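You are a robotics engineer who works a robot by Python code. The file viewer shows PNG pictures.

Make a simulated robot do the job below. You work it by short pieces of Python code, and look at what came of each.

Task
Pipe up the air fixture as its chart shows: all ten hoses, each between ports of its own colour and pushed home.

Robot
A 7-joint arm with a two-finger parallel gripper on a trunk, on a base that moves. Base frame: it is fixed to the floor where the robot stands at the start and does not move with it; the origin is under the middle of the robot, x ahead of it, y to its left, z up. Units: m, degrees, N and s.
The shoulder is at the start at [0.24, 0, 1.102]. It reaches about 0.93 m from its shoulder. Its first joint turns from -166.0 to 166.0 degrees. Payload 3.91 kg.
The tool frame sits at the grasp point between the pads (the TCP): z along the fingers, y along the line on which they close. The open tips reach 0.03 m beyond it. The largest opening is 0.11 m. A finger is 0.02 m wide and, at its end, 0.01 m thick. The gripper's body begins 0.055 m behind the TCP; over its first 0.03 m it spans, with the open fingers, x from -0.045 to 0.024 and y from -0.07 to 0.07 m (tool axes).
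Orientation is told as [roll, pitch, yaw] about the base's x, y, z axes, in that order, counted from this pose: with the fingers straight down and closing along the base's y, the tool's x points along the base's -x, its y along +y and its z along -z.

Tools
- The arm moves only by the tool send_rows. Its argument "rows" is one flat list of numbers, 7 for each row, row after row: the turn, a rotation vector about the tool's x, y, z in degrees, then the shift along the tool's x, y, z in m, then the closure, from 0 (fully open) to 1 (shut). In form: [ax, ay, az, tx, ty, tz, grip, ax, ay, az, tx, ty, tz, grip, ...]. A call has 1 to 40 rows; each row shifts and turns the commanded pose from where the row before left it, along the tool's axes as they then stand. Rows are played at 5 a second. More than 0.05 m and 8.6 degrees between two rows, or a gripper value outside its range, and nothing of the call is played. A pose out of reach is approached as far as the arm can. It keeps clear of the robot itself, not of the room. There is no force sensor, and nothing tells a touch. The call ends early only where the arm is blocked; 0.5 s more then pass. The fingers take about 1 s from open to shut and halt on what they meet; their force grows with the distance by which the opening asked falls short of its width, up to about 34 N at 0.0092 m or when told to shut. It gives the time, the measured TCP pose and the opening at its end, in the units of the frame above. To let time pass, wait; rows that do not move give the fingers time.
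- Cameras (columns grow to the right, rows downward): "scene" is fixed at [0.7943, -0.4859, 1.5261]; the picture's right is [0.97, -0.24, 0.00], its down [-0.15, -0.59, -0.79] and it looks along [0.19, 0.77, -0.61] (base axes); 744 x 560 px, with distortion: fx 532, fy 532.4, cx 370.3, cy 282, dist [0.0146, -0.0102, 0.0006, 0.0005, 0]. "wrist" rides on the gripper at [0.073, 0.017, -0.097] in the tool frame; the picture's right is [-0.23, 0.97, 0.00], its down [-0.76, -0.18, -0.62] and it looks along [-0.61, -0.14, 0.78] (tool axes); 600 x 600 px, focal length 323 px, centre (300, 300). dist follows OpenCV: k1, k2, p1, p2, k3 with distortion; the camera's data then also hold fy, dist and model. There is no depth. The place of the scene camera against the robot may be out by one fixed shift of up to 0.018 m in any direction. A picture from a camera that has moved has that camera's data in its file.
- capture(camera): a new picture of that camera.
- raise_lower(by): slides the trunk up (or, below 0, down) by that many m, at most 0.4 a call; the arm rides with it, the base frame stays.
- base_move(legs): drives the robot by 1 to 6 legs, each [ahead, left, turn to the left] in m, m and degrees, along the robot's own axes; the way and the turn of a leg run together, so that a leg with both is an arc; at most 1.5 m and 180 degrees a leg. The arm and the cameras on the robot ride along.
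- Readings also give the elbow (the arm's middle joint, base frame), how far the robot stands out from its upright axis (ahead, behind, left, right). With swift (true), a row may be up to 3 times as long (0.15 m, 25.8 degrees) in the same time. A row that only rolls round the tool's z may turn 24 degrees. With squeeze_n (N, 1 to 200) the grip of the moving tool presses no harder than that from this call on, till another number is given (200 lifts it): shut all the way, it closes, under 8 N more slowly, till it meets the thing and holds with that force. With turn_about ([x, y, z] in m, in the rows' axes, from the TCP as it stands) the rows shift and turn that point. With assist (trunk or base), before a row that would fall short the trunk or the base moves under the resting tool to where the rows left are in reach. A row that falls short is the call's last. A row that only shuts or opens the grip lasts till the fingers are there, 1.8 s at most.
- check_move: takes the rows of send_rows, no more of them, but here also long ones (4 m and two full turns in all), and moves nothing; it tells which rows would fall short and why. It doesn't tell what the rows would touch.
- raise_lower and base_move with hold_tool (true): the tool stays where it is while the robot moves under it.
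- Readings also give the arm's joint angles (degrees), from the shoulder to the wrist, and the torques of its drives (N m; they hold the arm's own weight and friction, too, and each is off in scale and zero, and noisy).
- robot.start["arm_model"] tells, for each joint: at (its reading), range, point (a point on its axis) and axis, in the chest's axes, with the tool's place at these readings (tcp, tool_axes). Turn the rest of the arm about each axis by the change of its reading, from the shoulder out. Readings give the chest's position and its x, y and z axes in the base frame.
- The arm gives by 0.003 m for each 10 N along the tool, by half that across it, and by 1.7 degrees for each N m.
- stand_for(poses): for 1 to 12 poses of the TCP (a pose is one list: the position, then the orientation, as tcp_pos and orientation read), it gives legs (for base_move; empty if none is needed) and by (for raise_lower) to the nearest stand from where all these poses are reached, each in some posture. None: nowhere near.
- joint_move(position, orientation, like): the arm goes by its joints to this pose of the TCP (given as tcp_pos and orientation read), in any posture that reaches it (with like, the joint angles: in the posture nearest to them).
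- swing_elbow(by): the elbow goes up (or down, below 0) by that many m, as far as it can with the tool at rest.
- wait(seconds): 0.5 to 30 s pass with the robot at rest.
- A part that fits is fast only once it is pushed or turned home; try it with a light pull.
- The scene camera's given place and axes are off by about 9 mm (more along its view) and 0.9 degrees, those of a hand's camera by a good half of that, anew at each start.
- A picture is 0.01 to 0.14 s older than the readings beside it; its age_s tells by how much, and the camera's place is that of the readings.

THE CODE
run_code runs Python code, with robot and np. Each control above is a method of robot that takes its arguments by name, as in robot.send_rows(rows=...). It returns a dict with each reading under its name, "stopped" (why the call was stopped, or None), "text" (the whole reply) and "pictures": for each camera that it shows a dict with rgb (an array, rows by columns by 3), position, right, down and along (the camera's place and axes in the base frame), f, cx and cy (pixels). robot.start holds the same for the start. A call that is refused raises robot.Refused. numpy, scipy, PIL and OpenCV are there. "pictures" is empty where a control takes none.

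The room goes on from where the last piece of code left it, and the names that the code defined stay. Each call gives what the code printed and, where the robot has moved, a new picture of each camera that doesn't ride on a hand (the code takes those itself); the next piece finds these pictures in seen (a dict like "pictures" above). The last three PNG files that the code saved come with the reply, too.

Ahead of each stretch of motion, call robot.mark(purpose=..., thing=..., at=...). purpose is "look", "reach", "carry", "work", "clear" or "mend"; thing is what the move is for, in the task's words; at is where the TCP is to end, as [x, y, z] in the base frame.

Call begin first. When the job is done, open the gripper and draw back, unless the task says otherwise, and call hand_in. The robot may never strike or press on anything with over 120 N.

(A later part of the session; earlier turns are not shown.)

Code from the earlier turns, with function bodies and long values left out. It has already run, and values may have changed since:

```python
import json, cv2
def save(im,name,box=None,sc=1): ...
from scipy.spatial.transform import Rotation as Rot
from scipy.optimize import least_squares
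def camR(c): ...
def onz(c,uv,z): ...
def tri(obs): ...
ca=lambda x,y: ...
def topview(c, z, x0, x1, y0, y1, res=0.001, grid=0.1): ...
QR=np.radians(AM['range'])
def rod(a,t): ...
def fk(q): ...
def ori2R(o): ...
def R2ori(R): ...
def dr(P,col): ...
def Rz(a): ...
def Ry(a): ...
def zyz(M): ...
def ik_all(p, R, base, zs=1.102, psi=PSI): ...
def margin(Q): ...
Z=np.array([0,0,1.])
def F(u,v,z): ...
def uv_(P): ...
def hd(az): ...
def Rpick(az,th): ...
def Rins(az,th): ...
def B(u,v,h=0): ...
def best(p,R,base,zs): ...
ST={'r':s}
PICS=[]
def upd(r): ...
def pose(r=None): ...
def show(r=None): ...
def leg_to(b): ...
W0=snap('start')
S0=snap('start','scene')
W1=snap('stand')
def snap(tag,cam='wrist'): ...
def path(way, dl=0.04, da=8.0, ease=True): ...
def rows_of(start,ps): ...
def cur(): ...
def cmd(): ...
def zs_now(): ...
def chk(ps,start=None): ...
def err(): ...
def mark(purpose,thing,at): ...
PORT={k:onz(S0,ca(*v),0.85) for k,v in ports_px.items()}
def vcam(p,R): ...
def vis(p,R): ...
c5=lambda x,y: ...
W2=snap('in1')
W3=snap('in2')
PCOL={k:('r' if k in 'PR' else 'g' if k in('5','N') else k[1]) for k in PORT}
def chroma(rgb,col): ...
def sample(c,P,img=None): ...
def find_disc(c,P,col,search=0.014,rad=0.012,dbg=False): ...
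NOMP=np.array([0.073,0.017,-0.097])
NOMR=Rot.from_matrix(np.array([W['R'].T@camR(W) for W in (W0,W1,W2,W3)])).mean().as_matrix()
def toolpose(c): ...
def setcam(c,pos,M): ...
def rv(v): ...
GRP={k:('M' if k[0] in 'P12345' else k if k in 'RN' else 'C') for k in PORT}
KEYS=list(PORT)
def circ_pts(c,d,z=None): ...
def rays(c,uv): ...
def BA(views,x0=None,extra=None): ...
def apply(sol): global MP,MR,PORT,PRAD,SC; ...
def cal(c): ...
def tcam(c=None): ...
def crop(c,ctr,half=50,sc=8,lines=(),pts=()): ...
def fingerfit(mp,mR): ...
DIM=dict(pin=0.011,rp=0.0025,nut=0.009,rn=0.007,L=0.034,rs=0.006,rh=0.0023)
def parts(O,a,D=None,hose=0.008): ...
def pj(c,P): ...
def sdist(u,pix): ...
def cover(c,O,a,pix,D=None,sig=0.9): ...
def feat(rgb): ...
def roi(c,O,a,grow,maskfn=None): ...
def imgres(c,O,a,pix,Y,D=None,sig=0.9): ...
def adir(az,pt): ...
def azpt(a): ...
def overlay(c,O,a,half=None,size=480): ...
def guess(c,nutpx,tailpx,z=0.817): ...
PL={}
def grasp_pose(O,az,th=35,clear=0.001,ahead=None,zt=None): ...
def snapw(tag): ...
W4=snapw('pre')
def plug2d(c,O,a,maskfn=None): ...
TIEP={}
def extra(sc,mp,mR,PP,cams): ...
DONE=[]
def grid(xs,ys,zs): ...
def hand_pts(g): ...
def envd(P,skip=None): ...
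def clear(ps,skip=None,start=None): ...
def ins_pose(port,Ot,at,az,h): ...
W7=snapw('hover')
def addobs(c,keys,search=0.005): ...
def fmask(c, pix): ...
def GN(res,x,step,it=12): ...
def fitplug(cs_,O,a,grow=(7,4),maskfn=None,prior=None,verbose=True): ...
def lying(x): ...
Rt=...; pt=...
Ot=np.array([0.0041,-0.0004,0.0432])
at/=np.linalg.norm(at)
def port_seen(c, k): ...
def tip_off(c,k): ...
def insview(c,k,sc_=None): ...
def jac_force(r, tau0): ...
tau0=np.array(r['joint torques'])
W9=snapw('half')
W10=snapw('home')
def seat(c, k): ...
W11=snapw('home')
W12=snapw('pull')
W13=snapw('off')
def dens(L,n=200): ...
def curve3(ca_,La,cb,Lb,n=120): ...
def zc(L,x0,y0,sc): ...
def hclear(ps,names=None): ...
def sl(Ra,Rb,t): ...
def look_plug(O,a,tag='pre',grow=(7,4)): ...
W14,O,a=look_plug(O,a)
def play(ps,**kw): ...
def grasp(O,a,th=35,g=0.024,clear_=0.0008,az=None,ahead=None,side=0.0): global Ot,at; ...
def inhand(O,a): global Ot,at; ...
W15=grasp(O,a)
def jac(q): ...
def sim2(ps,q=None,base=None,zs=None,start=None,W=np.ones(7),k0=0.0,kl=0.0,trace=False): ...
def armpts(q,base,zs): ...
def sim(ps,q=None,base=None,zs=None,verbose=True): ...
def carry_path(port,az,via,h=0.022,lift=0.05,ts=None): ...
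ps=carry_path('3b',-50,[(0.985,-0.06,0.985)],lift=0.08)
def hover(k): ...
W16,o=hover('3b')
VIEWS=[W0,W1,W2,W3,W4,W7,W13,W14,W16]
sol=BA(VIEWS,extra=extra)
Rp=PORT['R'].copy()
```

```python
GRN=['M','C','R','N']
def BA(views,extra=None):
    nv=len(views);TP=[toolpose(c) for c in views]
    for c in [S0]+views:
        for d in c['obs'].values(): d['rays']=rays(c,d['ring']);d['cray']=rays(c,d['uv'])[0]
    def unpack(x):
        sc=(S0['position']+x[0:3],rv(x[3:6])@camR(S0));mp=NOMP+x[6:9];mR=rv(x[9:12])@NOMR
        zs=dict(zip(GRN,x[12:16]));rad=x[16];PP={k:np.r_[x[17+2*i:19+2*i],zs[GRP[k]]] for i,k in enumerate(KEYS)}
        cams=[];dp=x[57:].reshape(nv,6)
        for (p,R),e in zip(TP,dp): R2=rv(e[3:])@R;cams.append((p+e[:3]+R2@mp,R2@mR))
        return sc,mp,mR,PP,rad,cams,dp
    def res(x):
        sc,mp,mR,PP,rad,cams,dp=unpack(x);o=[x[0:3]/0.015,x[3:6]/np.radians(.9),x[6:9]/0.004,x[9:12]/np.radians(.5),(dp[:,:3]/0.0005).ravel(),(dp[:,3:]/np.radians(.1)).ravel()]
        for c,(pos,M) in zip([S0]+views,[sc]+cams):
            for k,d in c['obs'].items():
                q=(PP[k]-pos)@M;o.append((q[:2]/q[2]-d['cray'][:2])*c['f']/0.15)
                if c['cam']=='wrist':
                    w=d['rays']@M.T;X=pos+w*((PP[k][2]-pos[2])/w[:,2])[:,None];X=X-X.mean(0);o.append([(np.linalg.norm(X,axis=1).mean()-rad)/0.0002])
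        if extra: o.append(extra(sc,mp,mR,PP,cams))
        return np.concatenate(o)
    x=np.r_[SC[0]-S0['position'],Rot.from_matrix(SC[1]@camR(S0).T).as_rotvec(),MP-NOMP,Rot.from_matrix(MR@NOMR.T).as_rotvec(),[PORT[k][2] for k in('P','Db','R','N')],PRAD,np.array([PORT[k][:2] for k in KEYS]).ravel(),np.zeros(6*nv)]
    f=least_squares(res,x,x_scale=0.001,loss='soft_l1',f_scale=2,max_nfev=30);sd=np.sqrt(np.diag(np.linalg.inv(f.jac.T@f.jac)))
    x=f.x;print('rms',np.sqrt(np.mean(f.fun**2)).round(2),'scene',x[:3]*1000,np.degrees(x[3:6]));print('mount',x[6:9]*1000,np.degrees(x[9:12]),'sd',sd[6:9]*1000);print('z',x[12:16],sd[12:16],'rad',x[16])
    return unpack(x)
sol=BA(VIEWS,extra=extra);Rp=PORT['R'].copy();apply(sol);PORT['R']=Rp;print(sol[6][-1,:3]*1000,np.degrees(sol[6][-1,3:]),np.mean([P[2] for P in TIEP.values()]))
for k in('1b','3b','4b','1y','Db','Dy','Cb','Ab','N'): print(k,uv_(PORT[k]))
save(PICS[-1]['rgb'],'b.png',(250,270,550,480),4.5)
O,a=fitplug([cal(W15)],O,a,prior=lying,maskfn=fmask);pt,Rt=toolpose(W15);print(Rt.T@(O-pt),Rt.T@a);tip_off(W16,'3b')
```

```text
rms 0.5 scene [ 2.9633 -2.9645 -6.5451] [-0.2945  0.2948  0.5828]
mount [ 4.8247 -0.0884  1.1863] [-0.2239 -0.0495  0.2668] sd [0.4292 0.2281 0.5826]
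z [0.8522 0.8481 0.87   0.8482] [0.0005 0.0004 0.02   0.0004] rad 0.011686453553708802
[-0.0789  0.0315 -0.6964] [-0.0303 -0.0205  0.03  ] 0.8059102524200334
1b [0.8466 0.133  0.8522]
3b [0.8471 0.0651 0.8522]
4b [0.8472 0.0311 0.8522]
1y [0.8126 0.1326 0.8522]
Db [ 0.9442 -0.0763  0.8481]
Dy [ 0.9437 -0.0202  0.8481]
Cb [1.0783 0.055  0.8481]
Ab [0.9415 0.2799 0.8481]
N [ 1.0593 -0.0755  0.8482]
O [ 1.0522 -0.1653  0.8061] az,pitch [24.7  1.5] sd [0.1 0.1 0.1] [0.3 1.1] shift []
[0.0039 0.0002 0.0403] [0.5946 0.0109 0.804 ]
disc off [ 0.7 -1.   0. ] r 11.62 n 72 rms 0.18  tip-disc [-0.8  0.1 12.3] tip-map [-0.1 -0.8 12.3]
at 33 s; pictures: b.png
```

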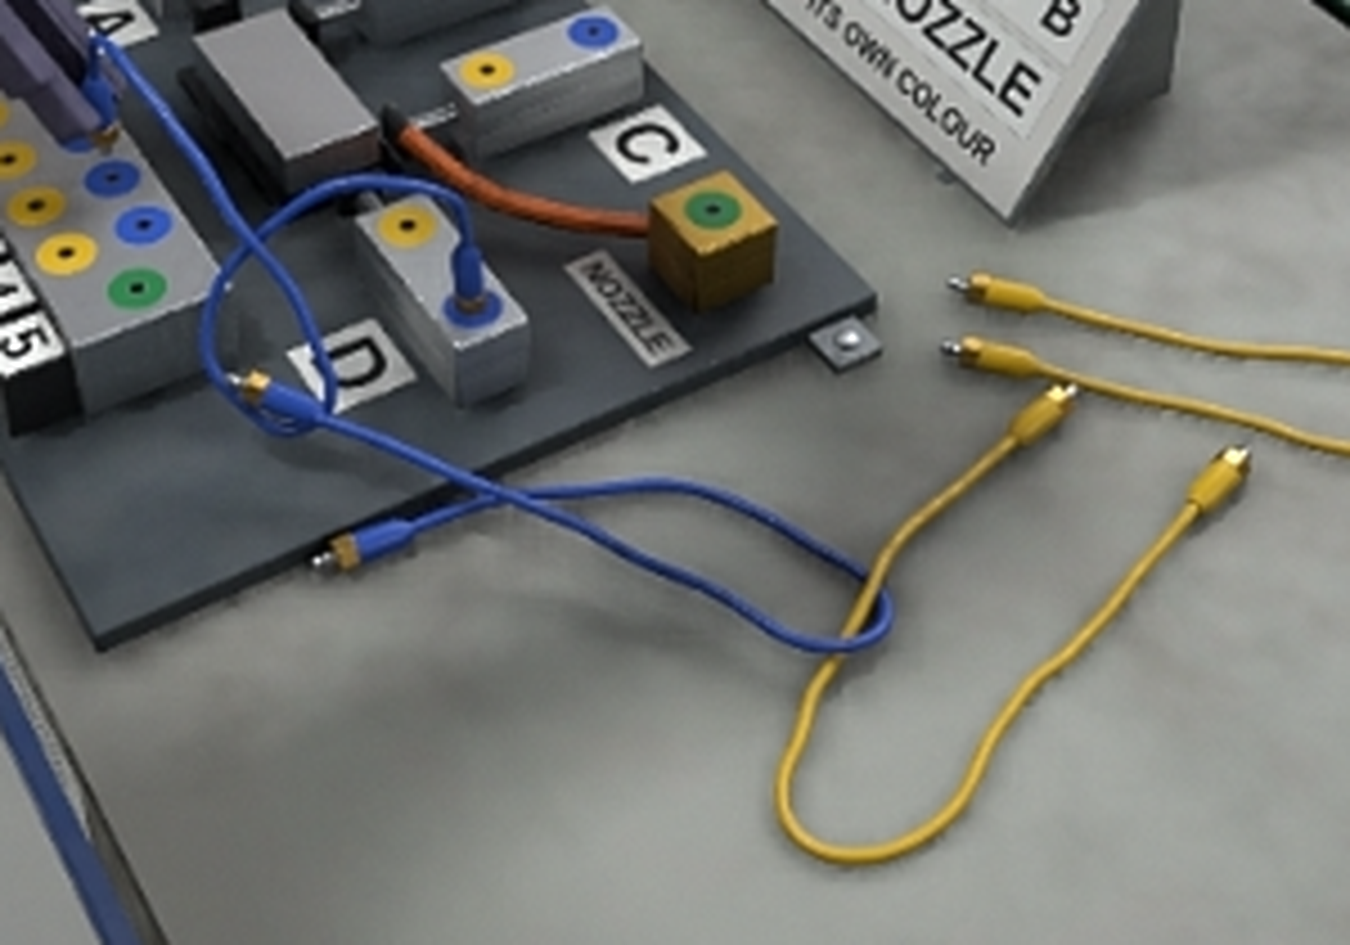

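```python
def meas(k,tag):
    c=snapw(tag);c['cmd']=None;p_,R_=toolpose(c);f=jac_force(ST['r'],tau0);sg=seat(c,k)
    print(tag,'err',err()[0].round(1),'force',f,'nut-port',(uv_(p_+R_@Ot-PORT[k])*1000).round(1),'seat',sg,'gap',ST['r']['finger_gap']);return c,f,sg
def enter(k,off,thing,depth=0.0035):
    global tau0,ZHOME
    # off: where the tip is now, from the hole
    p,R,_=cmd();top=(p-off+0.0025*Z,R,0);ZHOME=p-off-DIM['pin']*Z;tau0=np.array(ST['r']['joint torques'])
    mark('work',thing,ZHOME)
    play(path([cmd(),top],dl=0.006)+path([top,(p-off-depth*Z,R,0)],dl=0.003))
    c,f,sg=meas(k,'enter');save(insview(c,k),'a.png');return c,f,sg
def press(k,over=0.008):
    play(path([cmd(),(ZHOME-over*Z,cmd()[1],0)],dl=0.004));c,f,sg=meas(k,'press');save(insview(c,k),'b.png');return c,f,sg
def pull(k,thing,by=0.003):
    mark('work','light pull on '+thing,ZHOME+by*Z)
    play(path([cmd(),(ZHOME+by*Z,cmd()[1],0)],dl=0.006));c,f,sg=meas(k,'pull');save(insview(c,k),'c.png');return c,f,sg
c,f,sg=enter('3b',F(-0.0002,-0.0006,0.0118),'blue hose into valve 3')
```

```text
enter err [ 0.3 -1.7  1. ] force [ 1.3 -0.4  0.7] nut-port [-0.1 -0.3  8. ] seat 7.3 gap 0.0125
at 34 s; pictures: scene, a.png
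```

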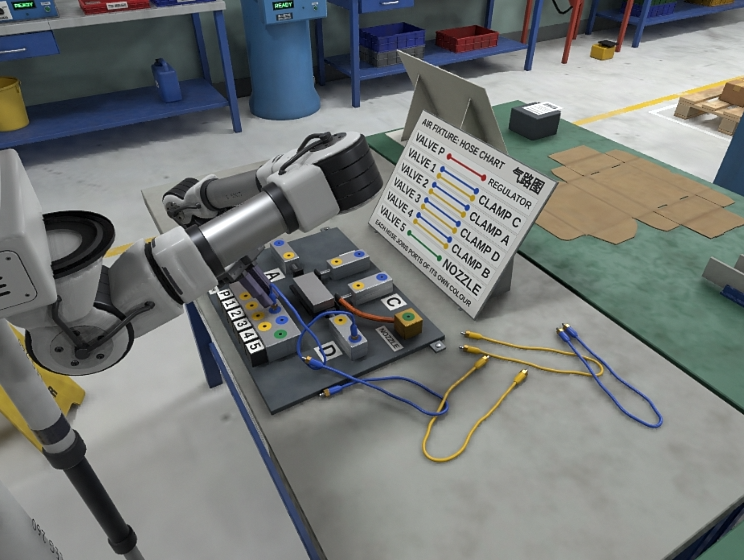

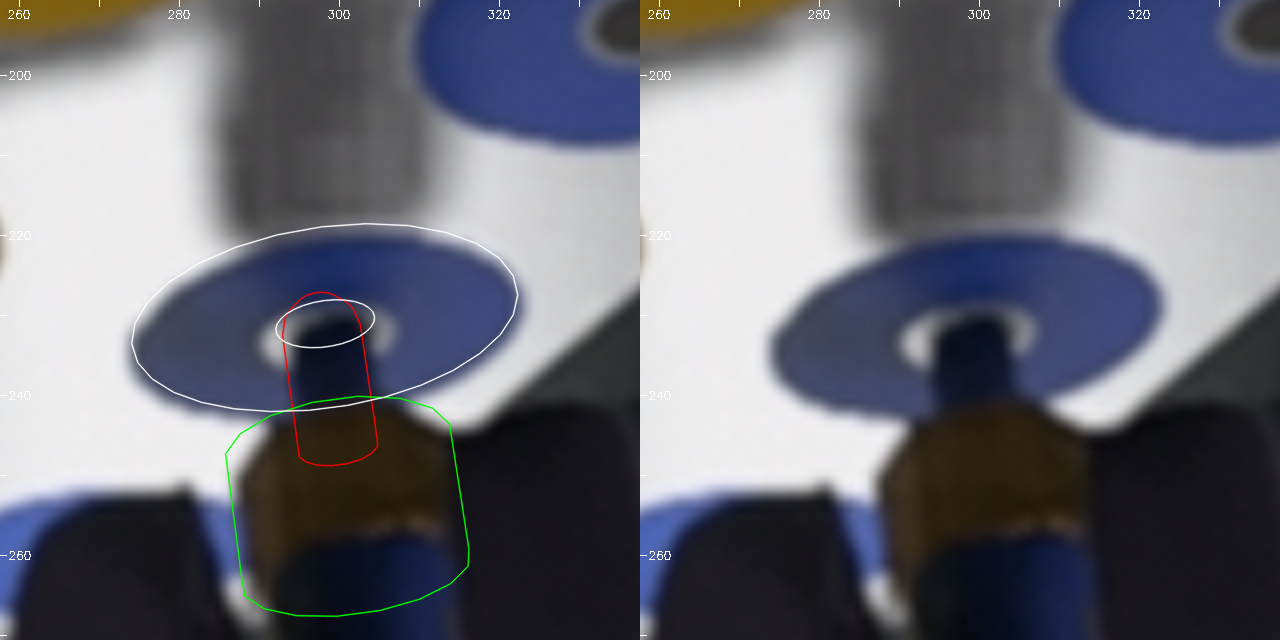

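```python
c,f,sg=press('3b',0.009)
if sg<0.6: c,f,sg=pull('3b','blue hose at valve 3')
```

```text
press err [-0.5 -0.2  5.9] force [ 2.4 -0.7 15.5] nut-port [ 0.  -0.6 -1.7] seat -2.1 gap 0.0124
pull err [ 1.1 -1.  -2.3] force [ 1.8 -0.3 -9.2] nut-port [ 0.6 -0.6  0.7] seat -0.2 gap 0.0124
at 37 s; pictures: scene, b.png, c.png
```

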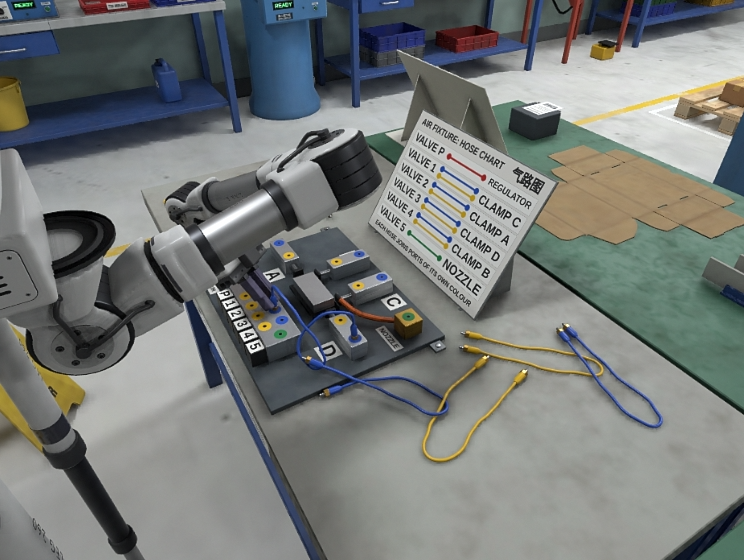

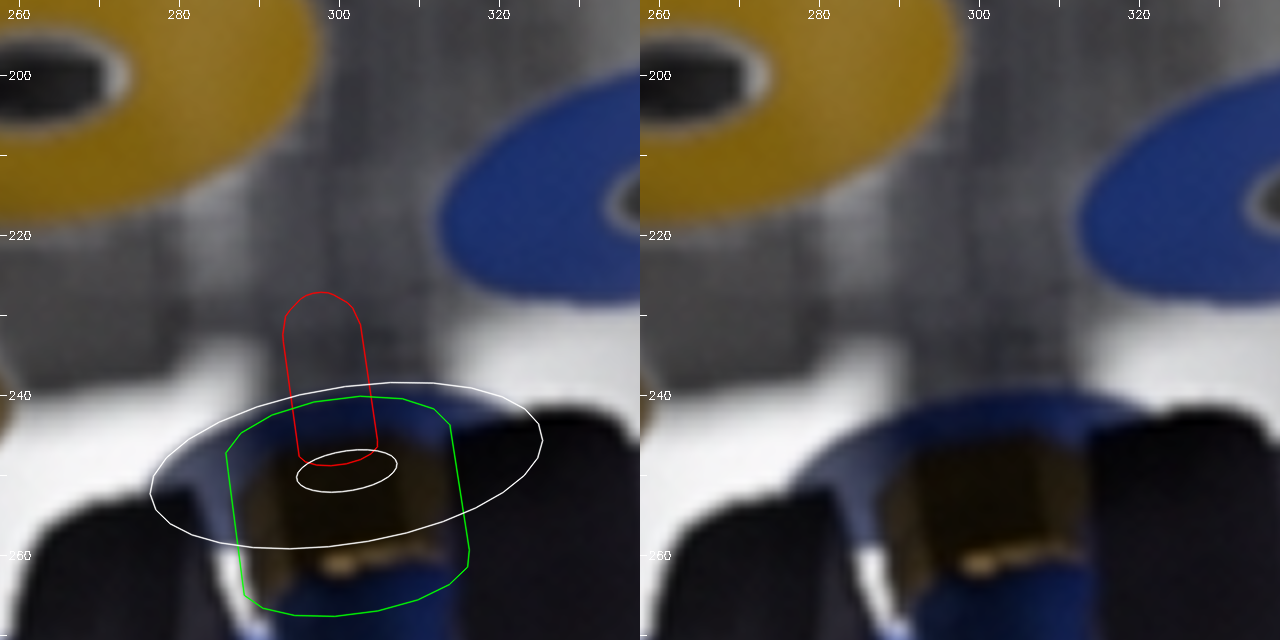

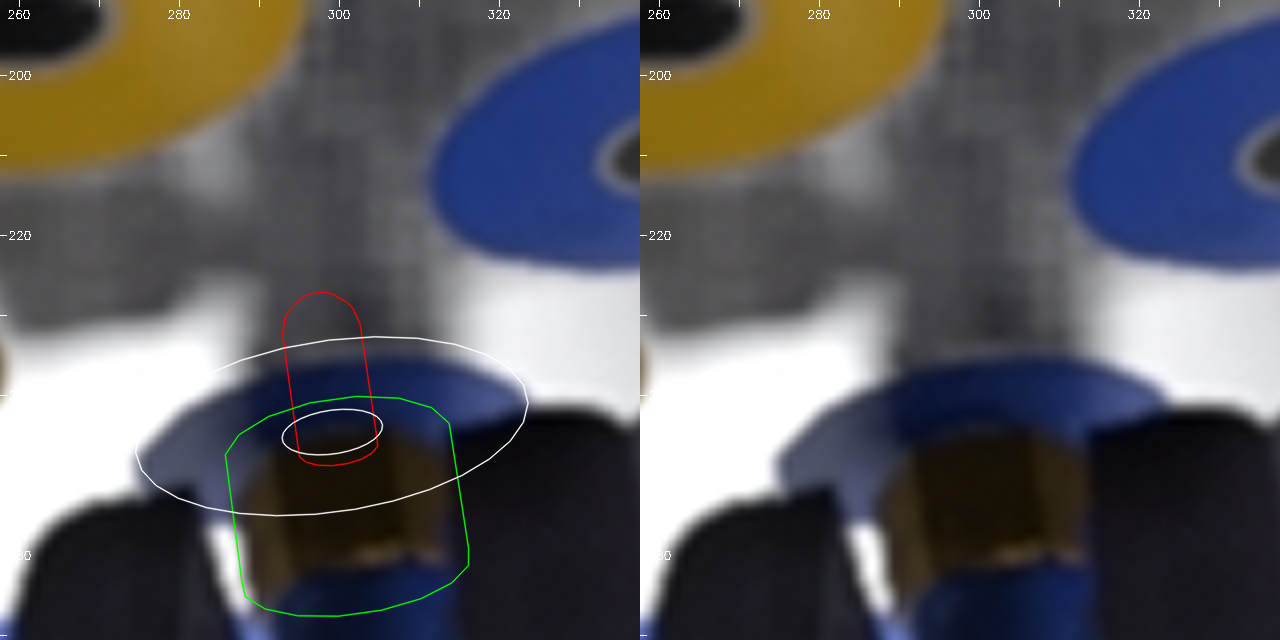

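```python
def axprof(c,Ot_=None,at_=None,s0=-0.018,s1=0.012):
    Ot_=Ot if Ot_ is None else Ot_;at_=at if at_ is None else at_
    tc=tcam(c);e1=np.cross(at_,[0,1,0]);e1/=np.linalg.norm(e1)
    if e1@(MP-Ot_)<0: e1=-e1
    ss=np.arange(s0,s1,0.0001);ys=np.linspace(-.002,.002,5)
    Pp=Ot_+ss[:,None,None]*at_+0.0062*e1+ys[None,:,None]*np.array([0,1,0]);u=pj(tc,Pp).astype(np.float32)
    return ss,cv2.remap(c['rgb'].astype(np.float32),u[...,0],u[...,1],cv2.INTER_LINEAR).mean(1)
def edges(c,col='b',**kw):
    ss,I=axprof(c,**kw);f=(I[:,0]-I[:,2])/(I.sum(1)+15) if col=='b' else (I[:,0]-I[:,1])/(I.sum(1)+15)
    from scipy.ndimage import gaussian_filter1d as gf
    d=gf(f,4,order=1);m=(ss>-0.014)&(ss<-0.005);m2=(ss>-0.005)&(ss<0.003)
    return round(ss[m][np.argmax(d[m])]*1000+8,1),round(ss[m2][np.argmin(d[m2])]*1000,1)
for c in PICS[-5:]:
    if c['cam']=='wrist': print(c['tag'],edges(c),seat(c,'3b'))
O1=np.array([0.0041,-0.0004,0.0432]);a1=np.array([np.sin(np.radians(30.5)),0.005,np.cos(np.radians(30.5))])
for c,sg in((W9,7.0),(W10,1.9),(W11,-1.0),(W12,-0.9)): print('first',c['tag'],edges(c,Ot_=O1,at_=a1),sg)
mark('work','light pull on blue hose at valve 3',ZHOME+0.005*Z)
play([(ZHOME+0.005*Z,cmd()[1],0)]);c,f,sg=meas('3b','pull2');print(edges(c),ST['r']['joint torques'],tau0);save(insview(c,'3b'),'c.png')
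```

```text
hover (np.float64(-0.7), np.float64(-0.6)) 5.1
enter (np.float64(-0.5), np.float64(-0.6)) 7.3
press (np.float64(-2.7), np.float64(-2.6)) -2.1
pull (np.float64(-2.3), np.float64(-2.0)) -0.2
first half (np.float64(-0.0), np.float64(-0.1)) 7.0
first home (np.float64(0.1), np.float64(-0.0)) 1.9
first home (np.float64(-0.8), np.float64(-1.6)) -1.0
first pull (np.float64(-0.8), np.float64(-1.5)) -0.9
pull2 err [ 0.7 -1.4  0.1] force [ 2.  -0.6 -1.3] nut-port [ 0.4 -0.6  5.9] seat 5.3 gap 0.0124
(np.float64(-2.4), np.float64(-2.2)) [-1.36, 17.99, 5.83, -0.49, -0.07, 0.35, 0.12] [ 0.66 18.    5.81 -0.63 -0.36  0.46  0.05]
at 38 s; pictures: scene, c.png
```

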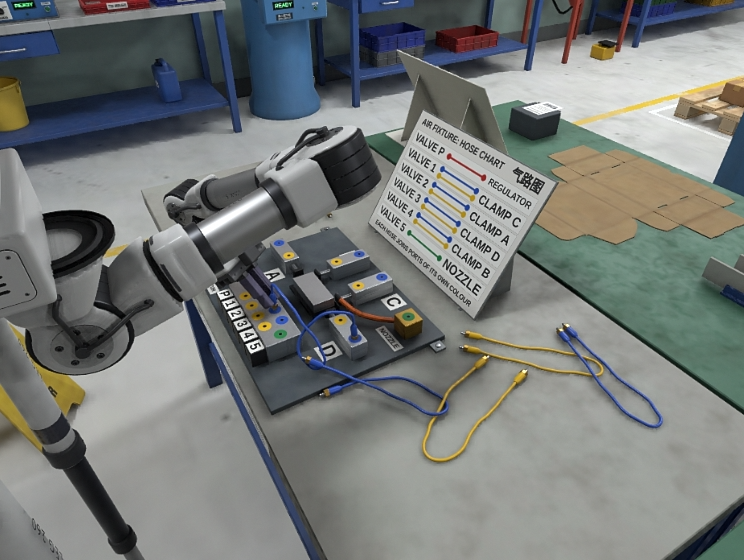

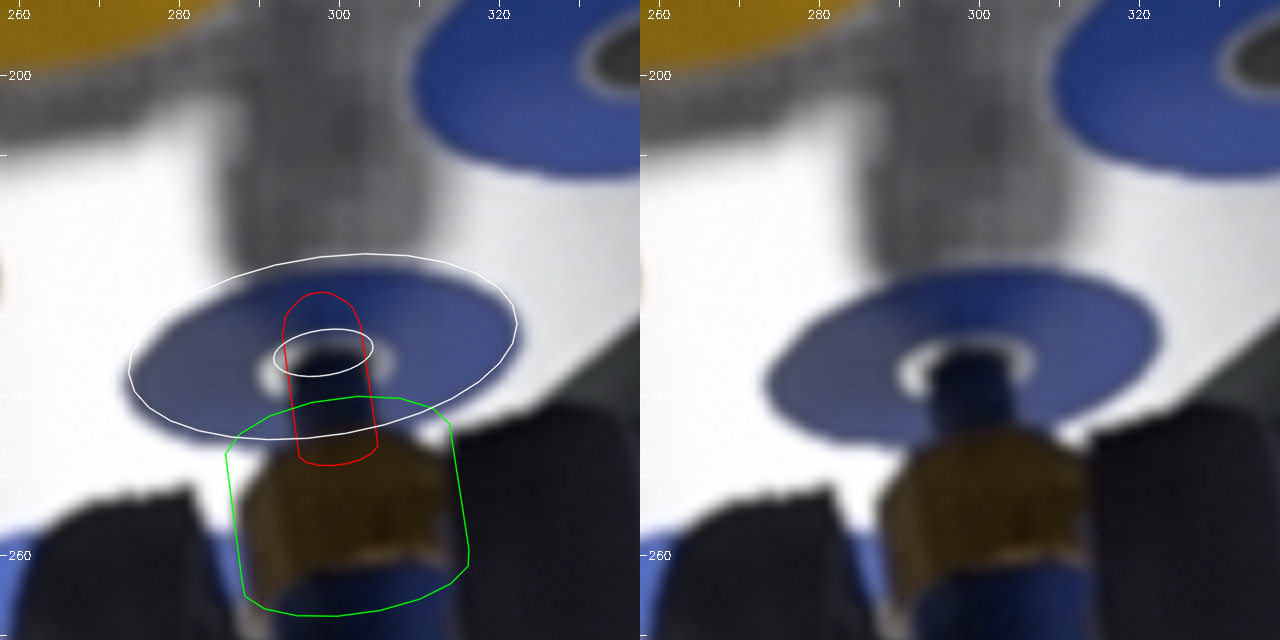

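```python
Ot=Ot-0.0023*at;ZHOME=ZHOME-0.002*Z
def gapof(c,k):
    e=edges(c,PCOL[k]);sg=seat(c,k);return round(sg-np.mean(e),2),e
mark('mend','blue hose into valve 3',ZHOME)
Rr=cmd()[1]
play([(ZHOME+0.0115*Z,Rr,0)]+path([(ZHOME+0.0115*Z,Rr,0),(ZHOME-0.004*Z,Rr,0)],dl=0.004));c,f,sg=meas('3b','p4');print(gapof(c,'3b'),ST['r']['joint torques'])
save(insview(c,'3b'),'a.png')
```

```text
p4 err [-0.3 -1.3  3.8] force [1.6 0.1 7.5] nut-port [-0.1 -0.7  1. ] seat 0.7 gap 0.0124
(np.float64(0.85), (np.float64(-0.2), np.float64(-0.1))) [-0.47, 13.95, 4.27, 0.32, 0.0, -0.74, 0.13]
at 39 s; pictures: scene, a.png
```

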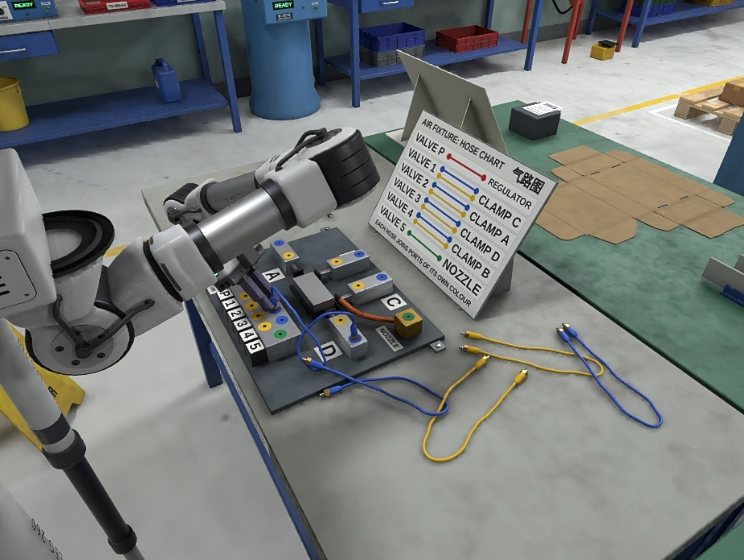

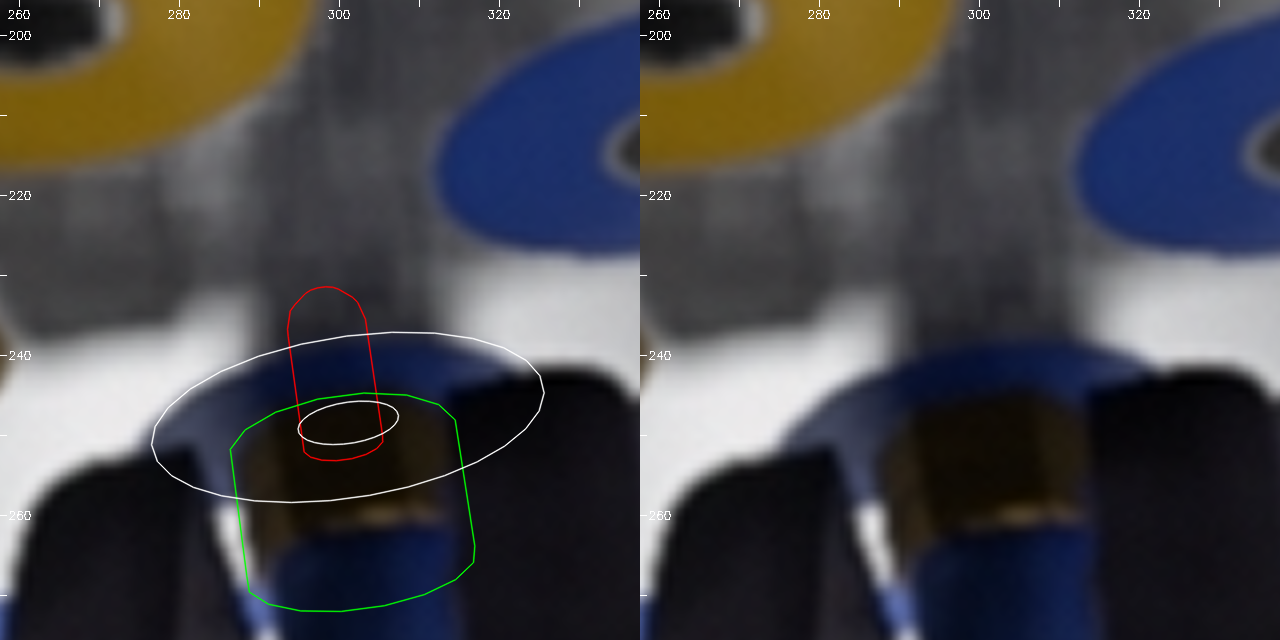

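```python
mark('work','blue hose into valve 3',ZHOME)
T=[]
for dz in(0.006,0.008):
    play([(ZHOME-dz*Z,Rr,0)]);c,f,sg=meas('3b','p');print(gapof(c,'3b'),ST['r']['joint torques']);T.append(crop(c,(300,250),30,10))
save(np.hstack(T),'a.png')
```

```text
p err [-0.3 -1.2  5.7] force [ 1.8 -1.1 12.3] nut-port [-0.1 -1.   0.5] seat 0.2 gap 0.0124
(np.float64(0.45), (np.float64(-0.2), np.float64(-0.3))) [-1.36, 11.84, 3.7, -0.15, -0.07, -1.64, 0.12]
p err [-0.4 -1.1  7.5] force [ 2.2 -2.2 16.1] nut-port [-0.5 -0.8  0.7] seat 0.1 gap 0.0124
(np.float64(0.45), (np.float64(-0.3), np.float64(-0.4))) [-2.18, 9.38, 3.33, 0.12, -0.12, -2.39, 0.12]
at 40 s; pictures: scene, a.png
```

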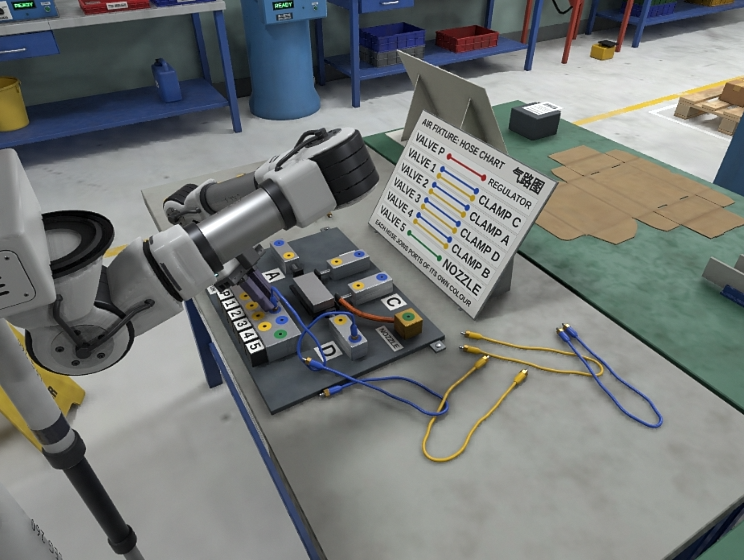

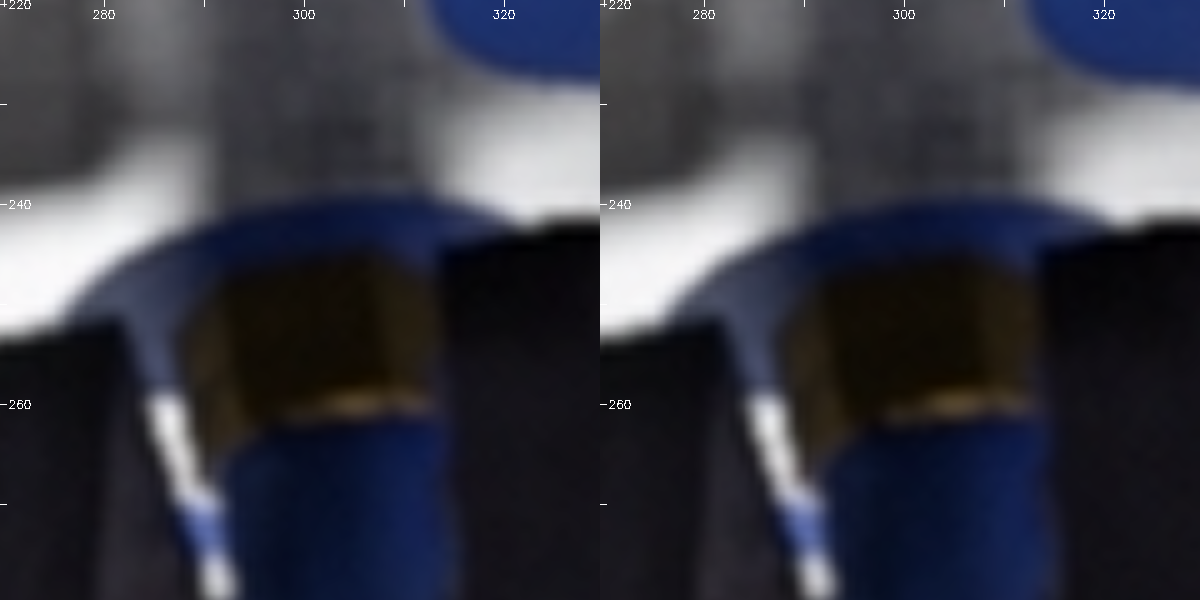

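```python
mark('work','light pull on blue hose at valve 3',ZHOME+0.003*Z)
T=[]
for dz in(0.0022,0.0036):
    play(path([cmd(),(ZHOME+dz*Z,Rr,0)],dl=0.006));c,f,sg=meas('3b','pull');g_=gapof(c,'3b');print(g_,ST['r']['joint torques']);T.append(crop(c,(300,250),30,10))
    if g_[0]>0.8: break
save(np.hstack(T),'a.png')
```

```text
pull err [ 0.1 -1.5 -2.5] force [ 2.4 -1.  -7.7] nut-port [-0.1 -0.8  0.8] seat -0.1 gap 0.0126
(np.float64(0.5), (np.float64(-0.6), np.float64(-0.6))) [-0.95, 21.24, 7.18, -0.07, -0.11, 1.12, 0.08]
pull err [ 0.2 -1.3 -2.4] force [ 1.5 -0.1 -8.3] nut-port [ 0.4 -0.2  2.2] seat 1.5 gap 0.0126
(np.float64(1.85), (np.float64(-0.5), np.float64(-0.2))) [-0.24, 21.39, 7.11, -0.22, -0.17, 1.44, 0.07]
at 41 s; pictures: scene, a.png
```

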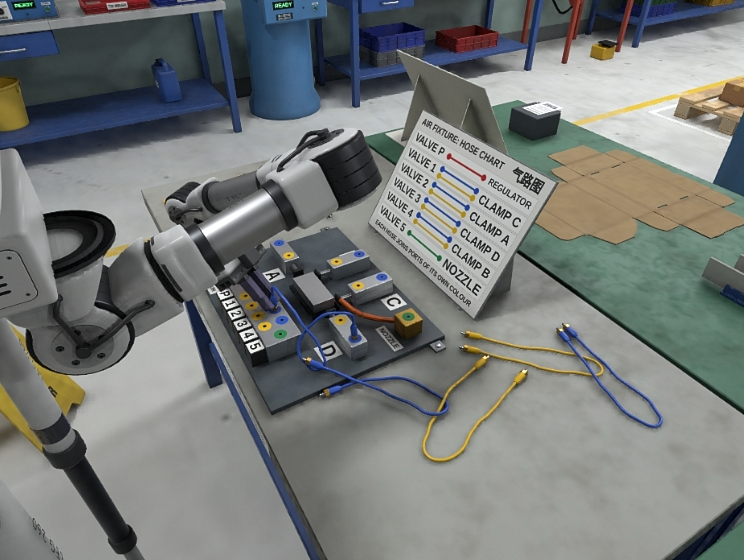

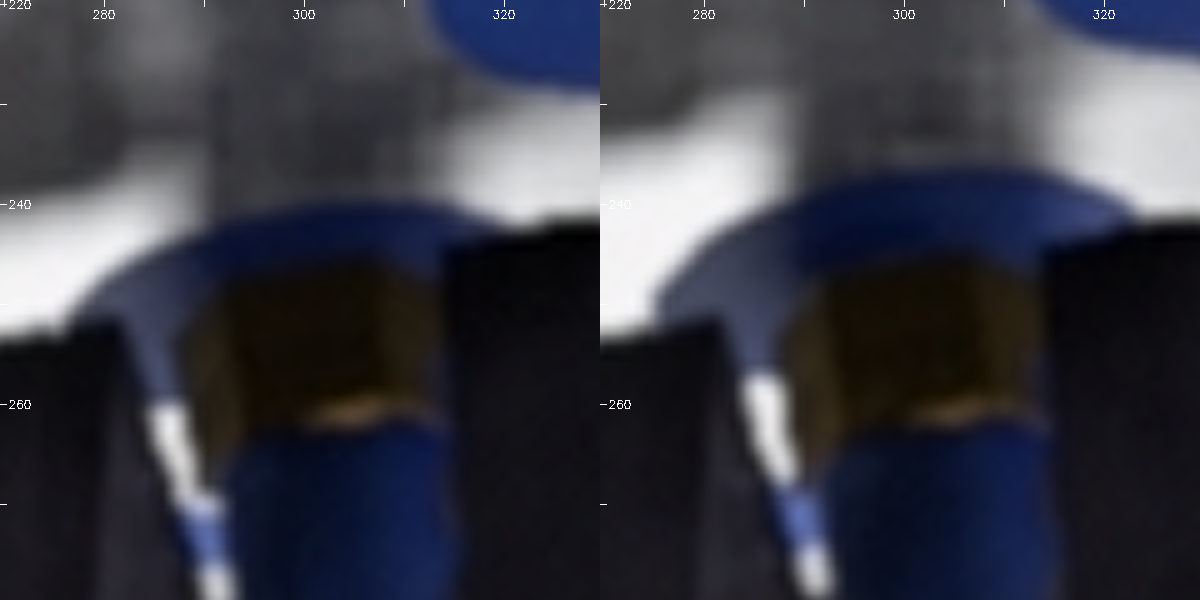

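```python
mark('mend','blue hose into valve 3',ZHOME)
top=(ZHOME+0.0115*Z,Rr,0)
play(path([cmd(),top],dl=0.005)+path([top,(ZHOME-0.008*Z,Rr,0)],dl=0.004));c,f,sg=meas('3b','p');print(gapof(c,'3b'),ST['r']['joint torques']);T=[crop(c,(300,250),30,8)]
for dz in(0.0105,0.013):
    play([(ZHOME-dz*Z,Rr,0)]);c,f,sg=meas('3b','p');g_=gapof(c,'3b');print(g_,ST['r']['joint torques']);T.append(crop(c,(300,250),30,8))
    if g_[1][0]<-1.8: break
save(np.hstack(T),'a.png')
```

```text
p err [ 0.7 -0.4  7.5] force [ 1.9 -1.8 15.7] nut-port [ 0.3 -0.4  0.4] seat -0.2 gap 0.0126
(np.float64(0.5), (np.float64(-0.7), np.float64(-0.7))) [-1.67, 9.83, 3.35, -0.01, -0.13, -2.25, 0.15]
p err [ 0.7 -1.   7.9] force [ 2.1 -0.7 17. ] nut-port [ 1.  -0.9 -1.1] seat -2.0 gap 0.0126
(np.float64(0.45), (np.float64(-2.6), np.float64(-2.3))) [-0.26, 9.69, 3.14, 0.46, 0.08, -2.31, 0.05]
at 43 s; pictures: scene, a.png
```

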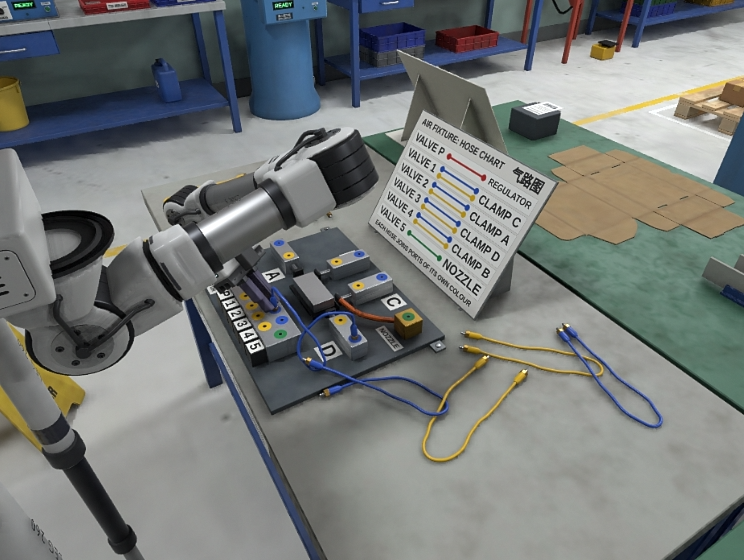

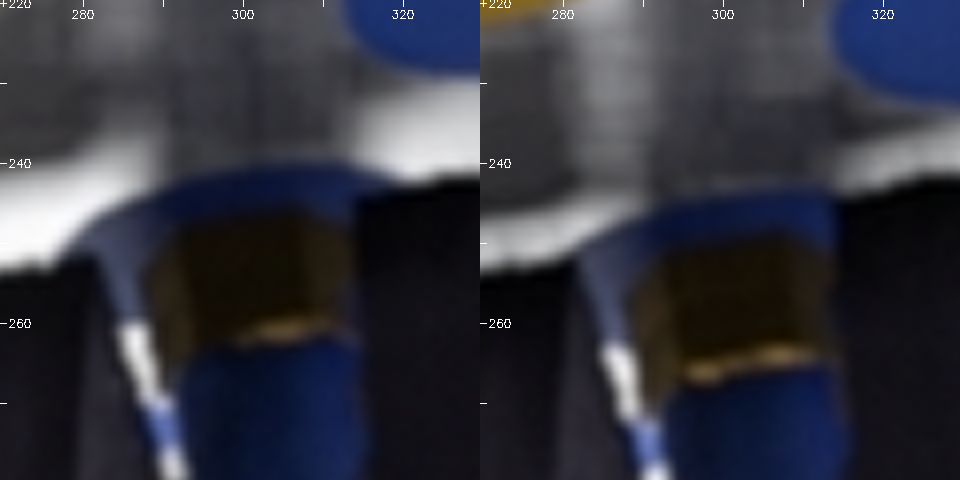

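```python
mark('work','light pull on blue hose at valve 3',ZHOME)
play(path([cmd(),(ZHOME-0.0011*Z,Rr,0)],dl=0.006));c,f,sg=meas('3b','pull');g_=gapof(c,'3b');print(g_)
def release(k,thing,back=0.035,up=0.035,g=0.020,g2=0.024):
    p0,R0_,_=cmd()
    if k not in DONE: DONE.append(k)
    w0=(p0-0.001*Z,R0_,g);w1_=(p0-back*R0_[:,2]+up*Z,R0_,g2)
    ps=[w0]+path([w0,w1_],dl=0.025);clear(ps,skip=k);mark('clear',thing,w1_[0]);r=play(ps);show()
    c=snapw('off');s_=snap('off','scene');save(c['rgb'],'a.png',None,1.5);return c,s_
if g_[0]<0.8:
    W17,S17=release('3b','blue hose at valve 3');save(S17['rgb'],'b.png',(250,270,550,480),4.5)
```

```text
pull err [-1.  -0.4 -1.3] force [ 3.2  0.2 -5.1] nut-port [-0.3 -0.3 -1.9] seat -2.0 gap 0.0126
(np.float64(0.6), (np.float64(-2.8), np.float64(-2.4)))
clear {'fing': (-1, 'box2', 0), 'body': (57, 'box2', 0), 'cam': (42, 'box3', 0), 'wrist': (98, 'box2', 0)} of 5
t 45.7 uvz [0.8194 0.0988 0.9474] ori [-0.8, -36.8, -33.3] gap 0.0274 q [4.2, 112.8, -99.3, 131.4, -81.6, 105.0, -6.7] elbow [ 0.8998 -0.1089  1.2388] base [0.3413, -0.0253, 16.7] chest z 1.1024 stopped None
at 46 s; pictures: scene, a.png, b.png
```

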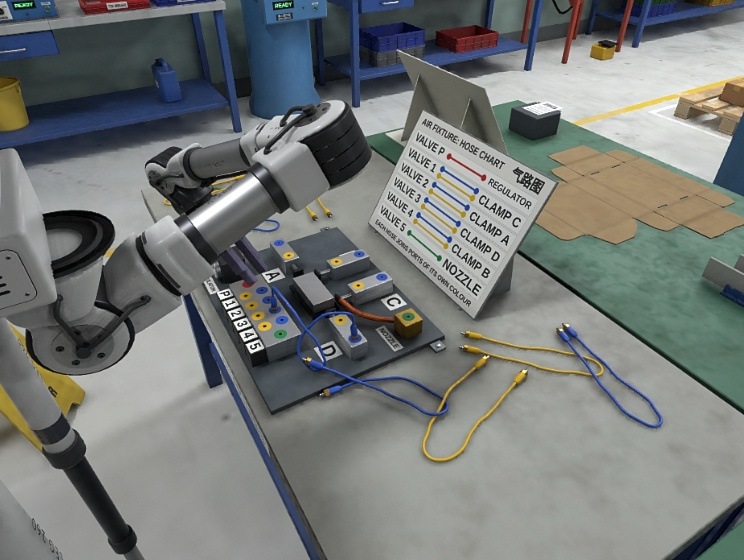

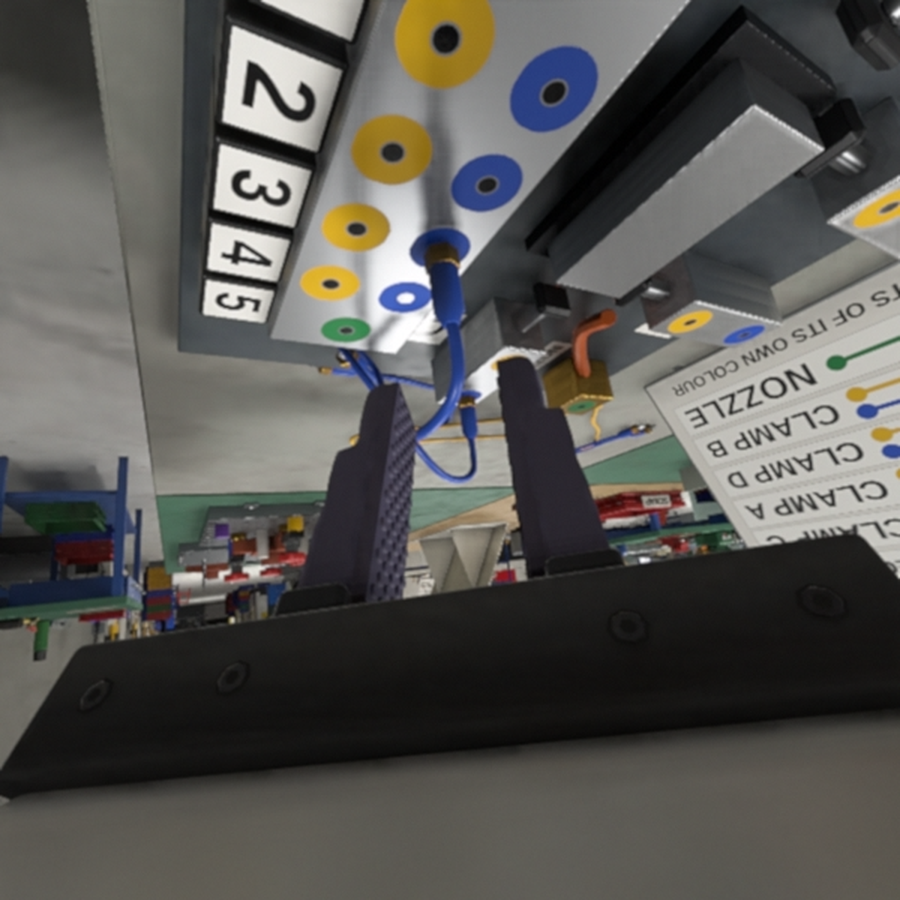

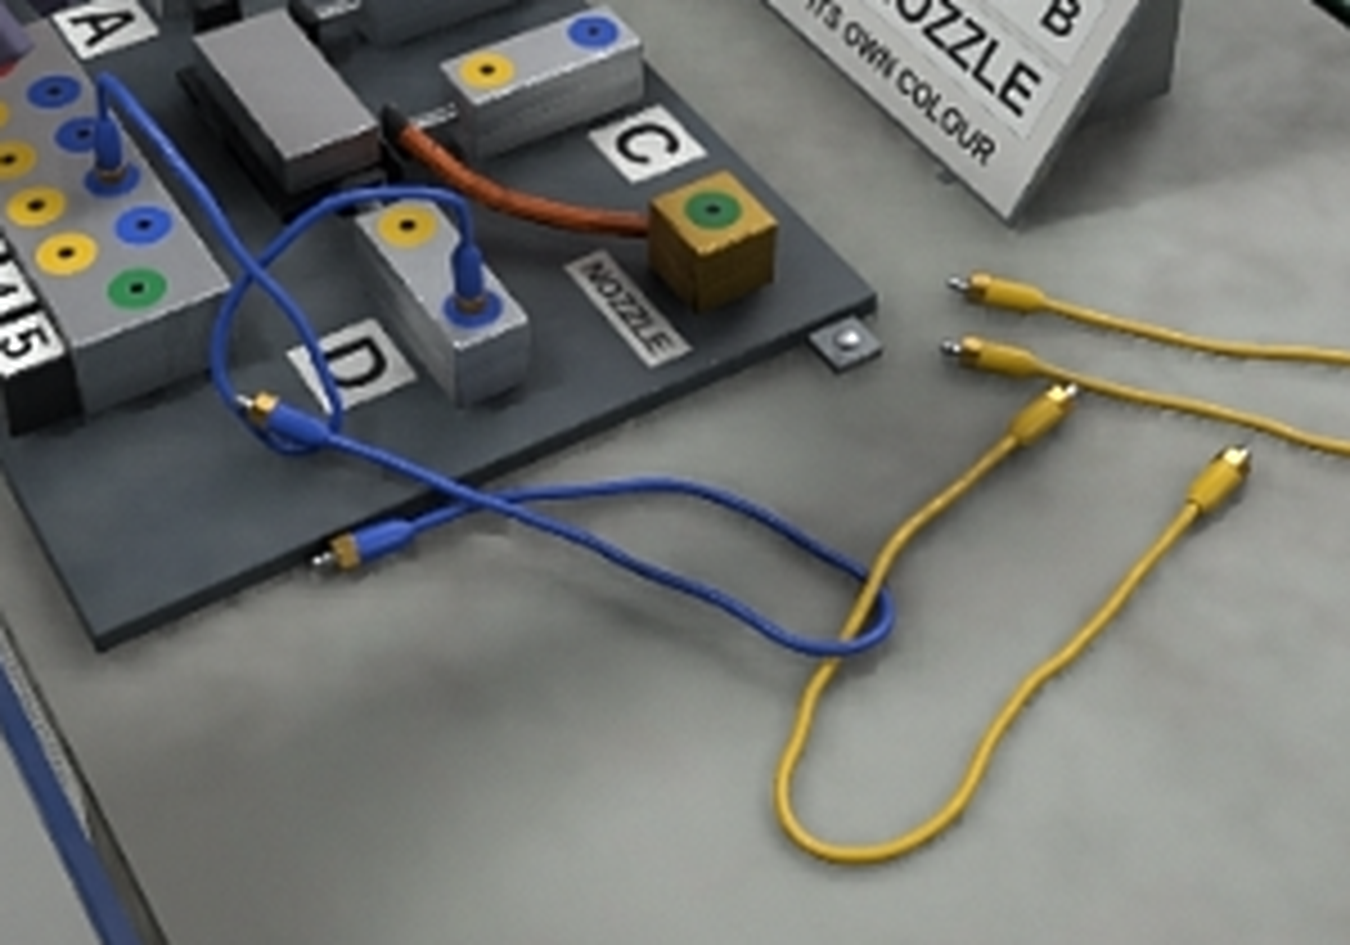

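```python
def seatview(c,k,half=24,sc=12):
    cc=cal(c);d=find_disc(cc,PORT[k],PCOL[k],search=0.003,rad=0.0117);return crop(c,pj(cc,PORT[k]+0.006*Z),half,sc)
save(np.hstack([seatview(W17,'3b'),seatview(W13,'Db')]),'a.png')
cS=cal(S17);cW=cal(W17)
z4=lambda *L:zc(L,250,270,4.5)
O,a=guess(cS,*z4((345,552),(412,527)),z=0.806);O,a=fitplug([cS],O,a,prior=lying);PL['B2l']=(O,a)
print('hanging',[(uv_(P),e) for P,e in[tri([(cS,z4((263,410))[0]),(cW,zc([(342,358)],0,0,1.5)[0])])]])
for px,z in[((850,652),0.812),((790,637),0.816),((720,602),0.822),((630,562),0.83),((890,615),0.805),((680,485),0.802),((860,855),0.802),((782,780),0.802),((870,590),0.807),((1060,400),0.806),((1235,462),0.806)]: print(px,uv_(onz(cS,z4(px)[0],z)))
save(crop(W17,(250,250),50,8),'b.png')
```

```text
O [ 0.8544 -0.1299  0.8061] az,pitch [175.7  -4.4] sd [0.2 0.4 0.1] [2.  2.4] shift []
hanging [(array([ 0.8522, -0.071 ,  0.8311]), [array([-0.7,  0.6]), array([1.6, 0.7])])]
(850, 652) [ 0.9953 -0.2684  0.812 ]
(790, 637) [ 0.9783 -0.2545  0.816 ]
(720, 602) [ 0.9621 -0.2325  0.822 ]
(630, 562) [ 0.9396 -0.2059  0.83  ]
(890, 615) [ 1.0217 -0.2578  0.805 ]
(680, 485) [ 0.9896 -0.1629  0.802 ]
(860, 855) [ 0.9541 -0.3333  0.802 ]
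(782, 780) [ 0.9479 -0.2955  0.802 ]
(870, 590) [ 1.0211 -0.2458  0.807 ]
(1060, 400) [ 1.146  -0.2042  0.806 ]
(1235, 462) [ 1.1844 -0.2648  0.806 ]
at 46 s; pictures: a.png, b.png
```

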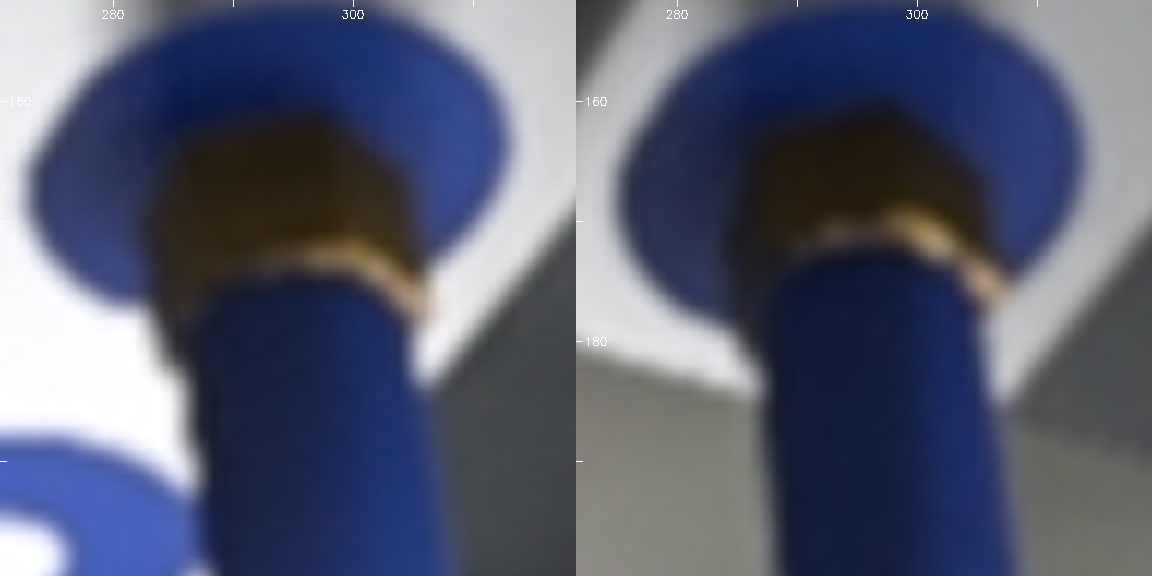

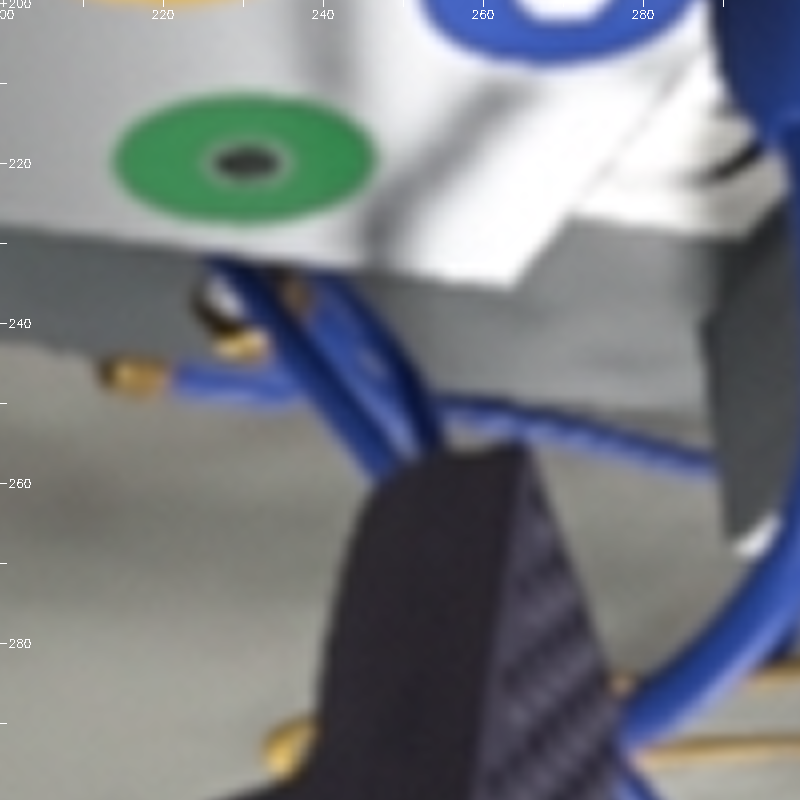

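```python
def stand_view(c,k,hs=(0.0004,),half=30,sc=10):
    cc=cal(c);t=np.linspace(0,2*np.pi,40);ring=np.c_[np.cos(t),np.sin(t),0*t]
    # register on the visible part of the disc
    ch=chroma(c['rgb'],PCOL[k]);dv=cc['position']-PORT[k];a0=np.arctan2(dv[1],dv[0]);an=a0+np.radians(np.linspace(-115,115,47));dirs=np.c_[np.cos(an),np.sin(an),0*an];best=(-1e9,)
    ui,uo=pj(cc,PORT[k]+dirs*0.0108),pj(cc,PORT[k]+dirs*0.0126)
    for dx in np.arange(-4,4.01,0.2):
        for dy in np.arange(-4,4.01,0.2):
            sm=lambda u:cv2.remap(ch,np.float32(u[None,:,0]+dx),np.float32(u[None,:,1]+dy),cv2.INTER_LINEAR).mean();v=sm(ui)-sm(uo)
            if v>best[0]: best=(v,dx,dy)
    sh=np.array(best[1:]);L=[(pj(cc,PORT[k]+0.0117*ring)+sh,(255,255,255))]
    for h,col in zip(hs,[(0,255,0),(255,0,0)]):
        L+=[(pj(cc,PORT[k]+r_*ring+(h+dz)*Z)+sh,col) for r_,dz in((0.0066,0),(0.006,0.008),(0.003,0.032))]
    return crop(c,pj(cc,PORT[k]+0.016*Z),half,sc,L)
save(np.hstack([stand_view(W17,'3b',half=36),stand_view(W13,'Db',half=36)]),'a.png')
save(np.hstack([stand_view(W17,'Db',half=24,sc=15),stand_view(S17,'Db',half=15,sc=24)]),'b.png')
```

```text
at 46 s; pictures: a.png, b.png
```

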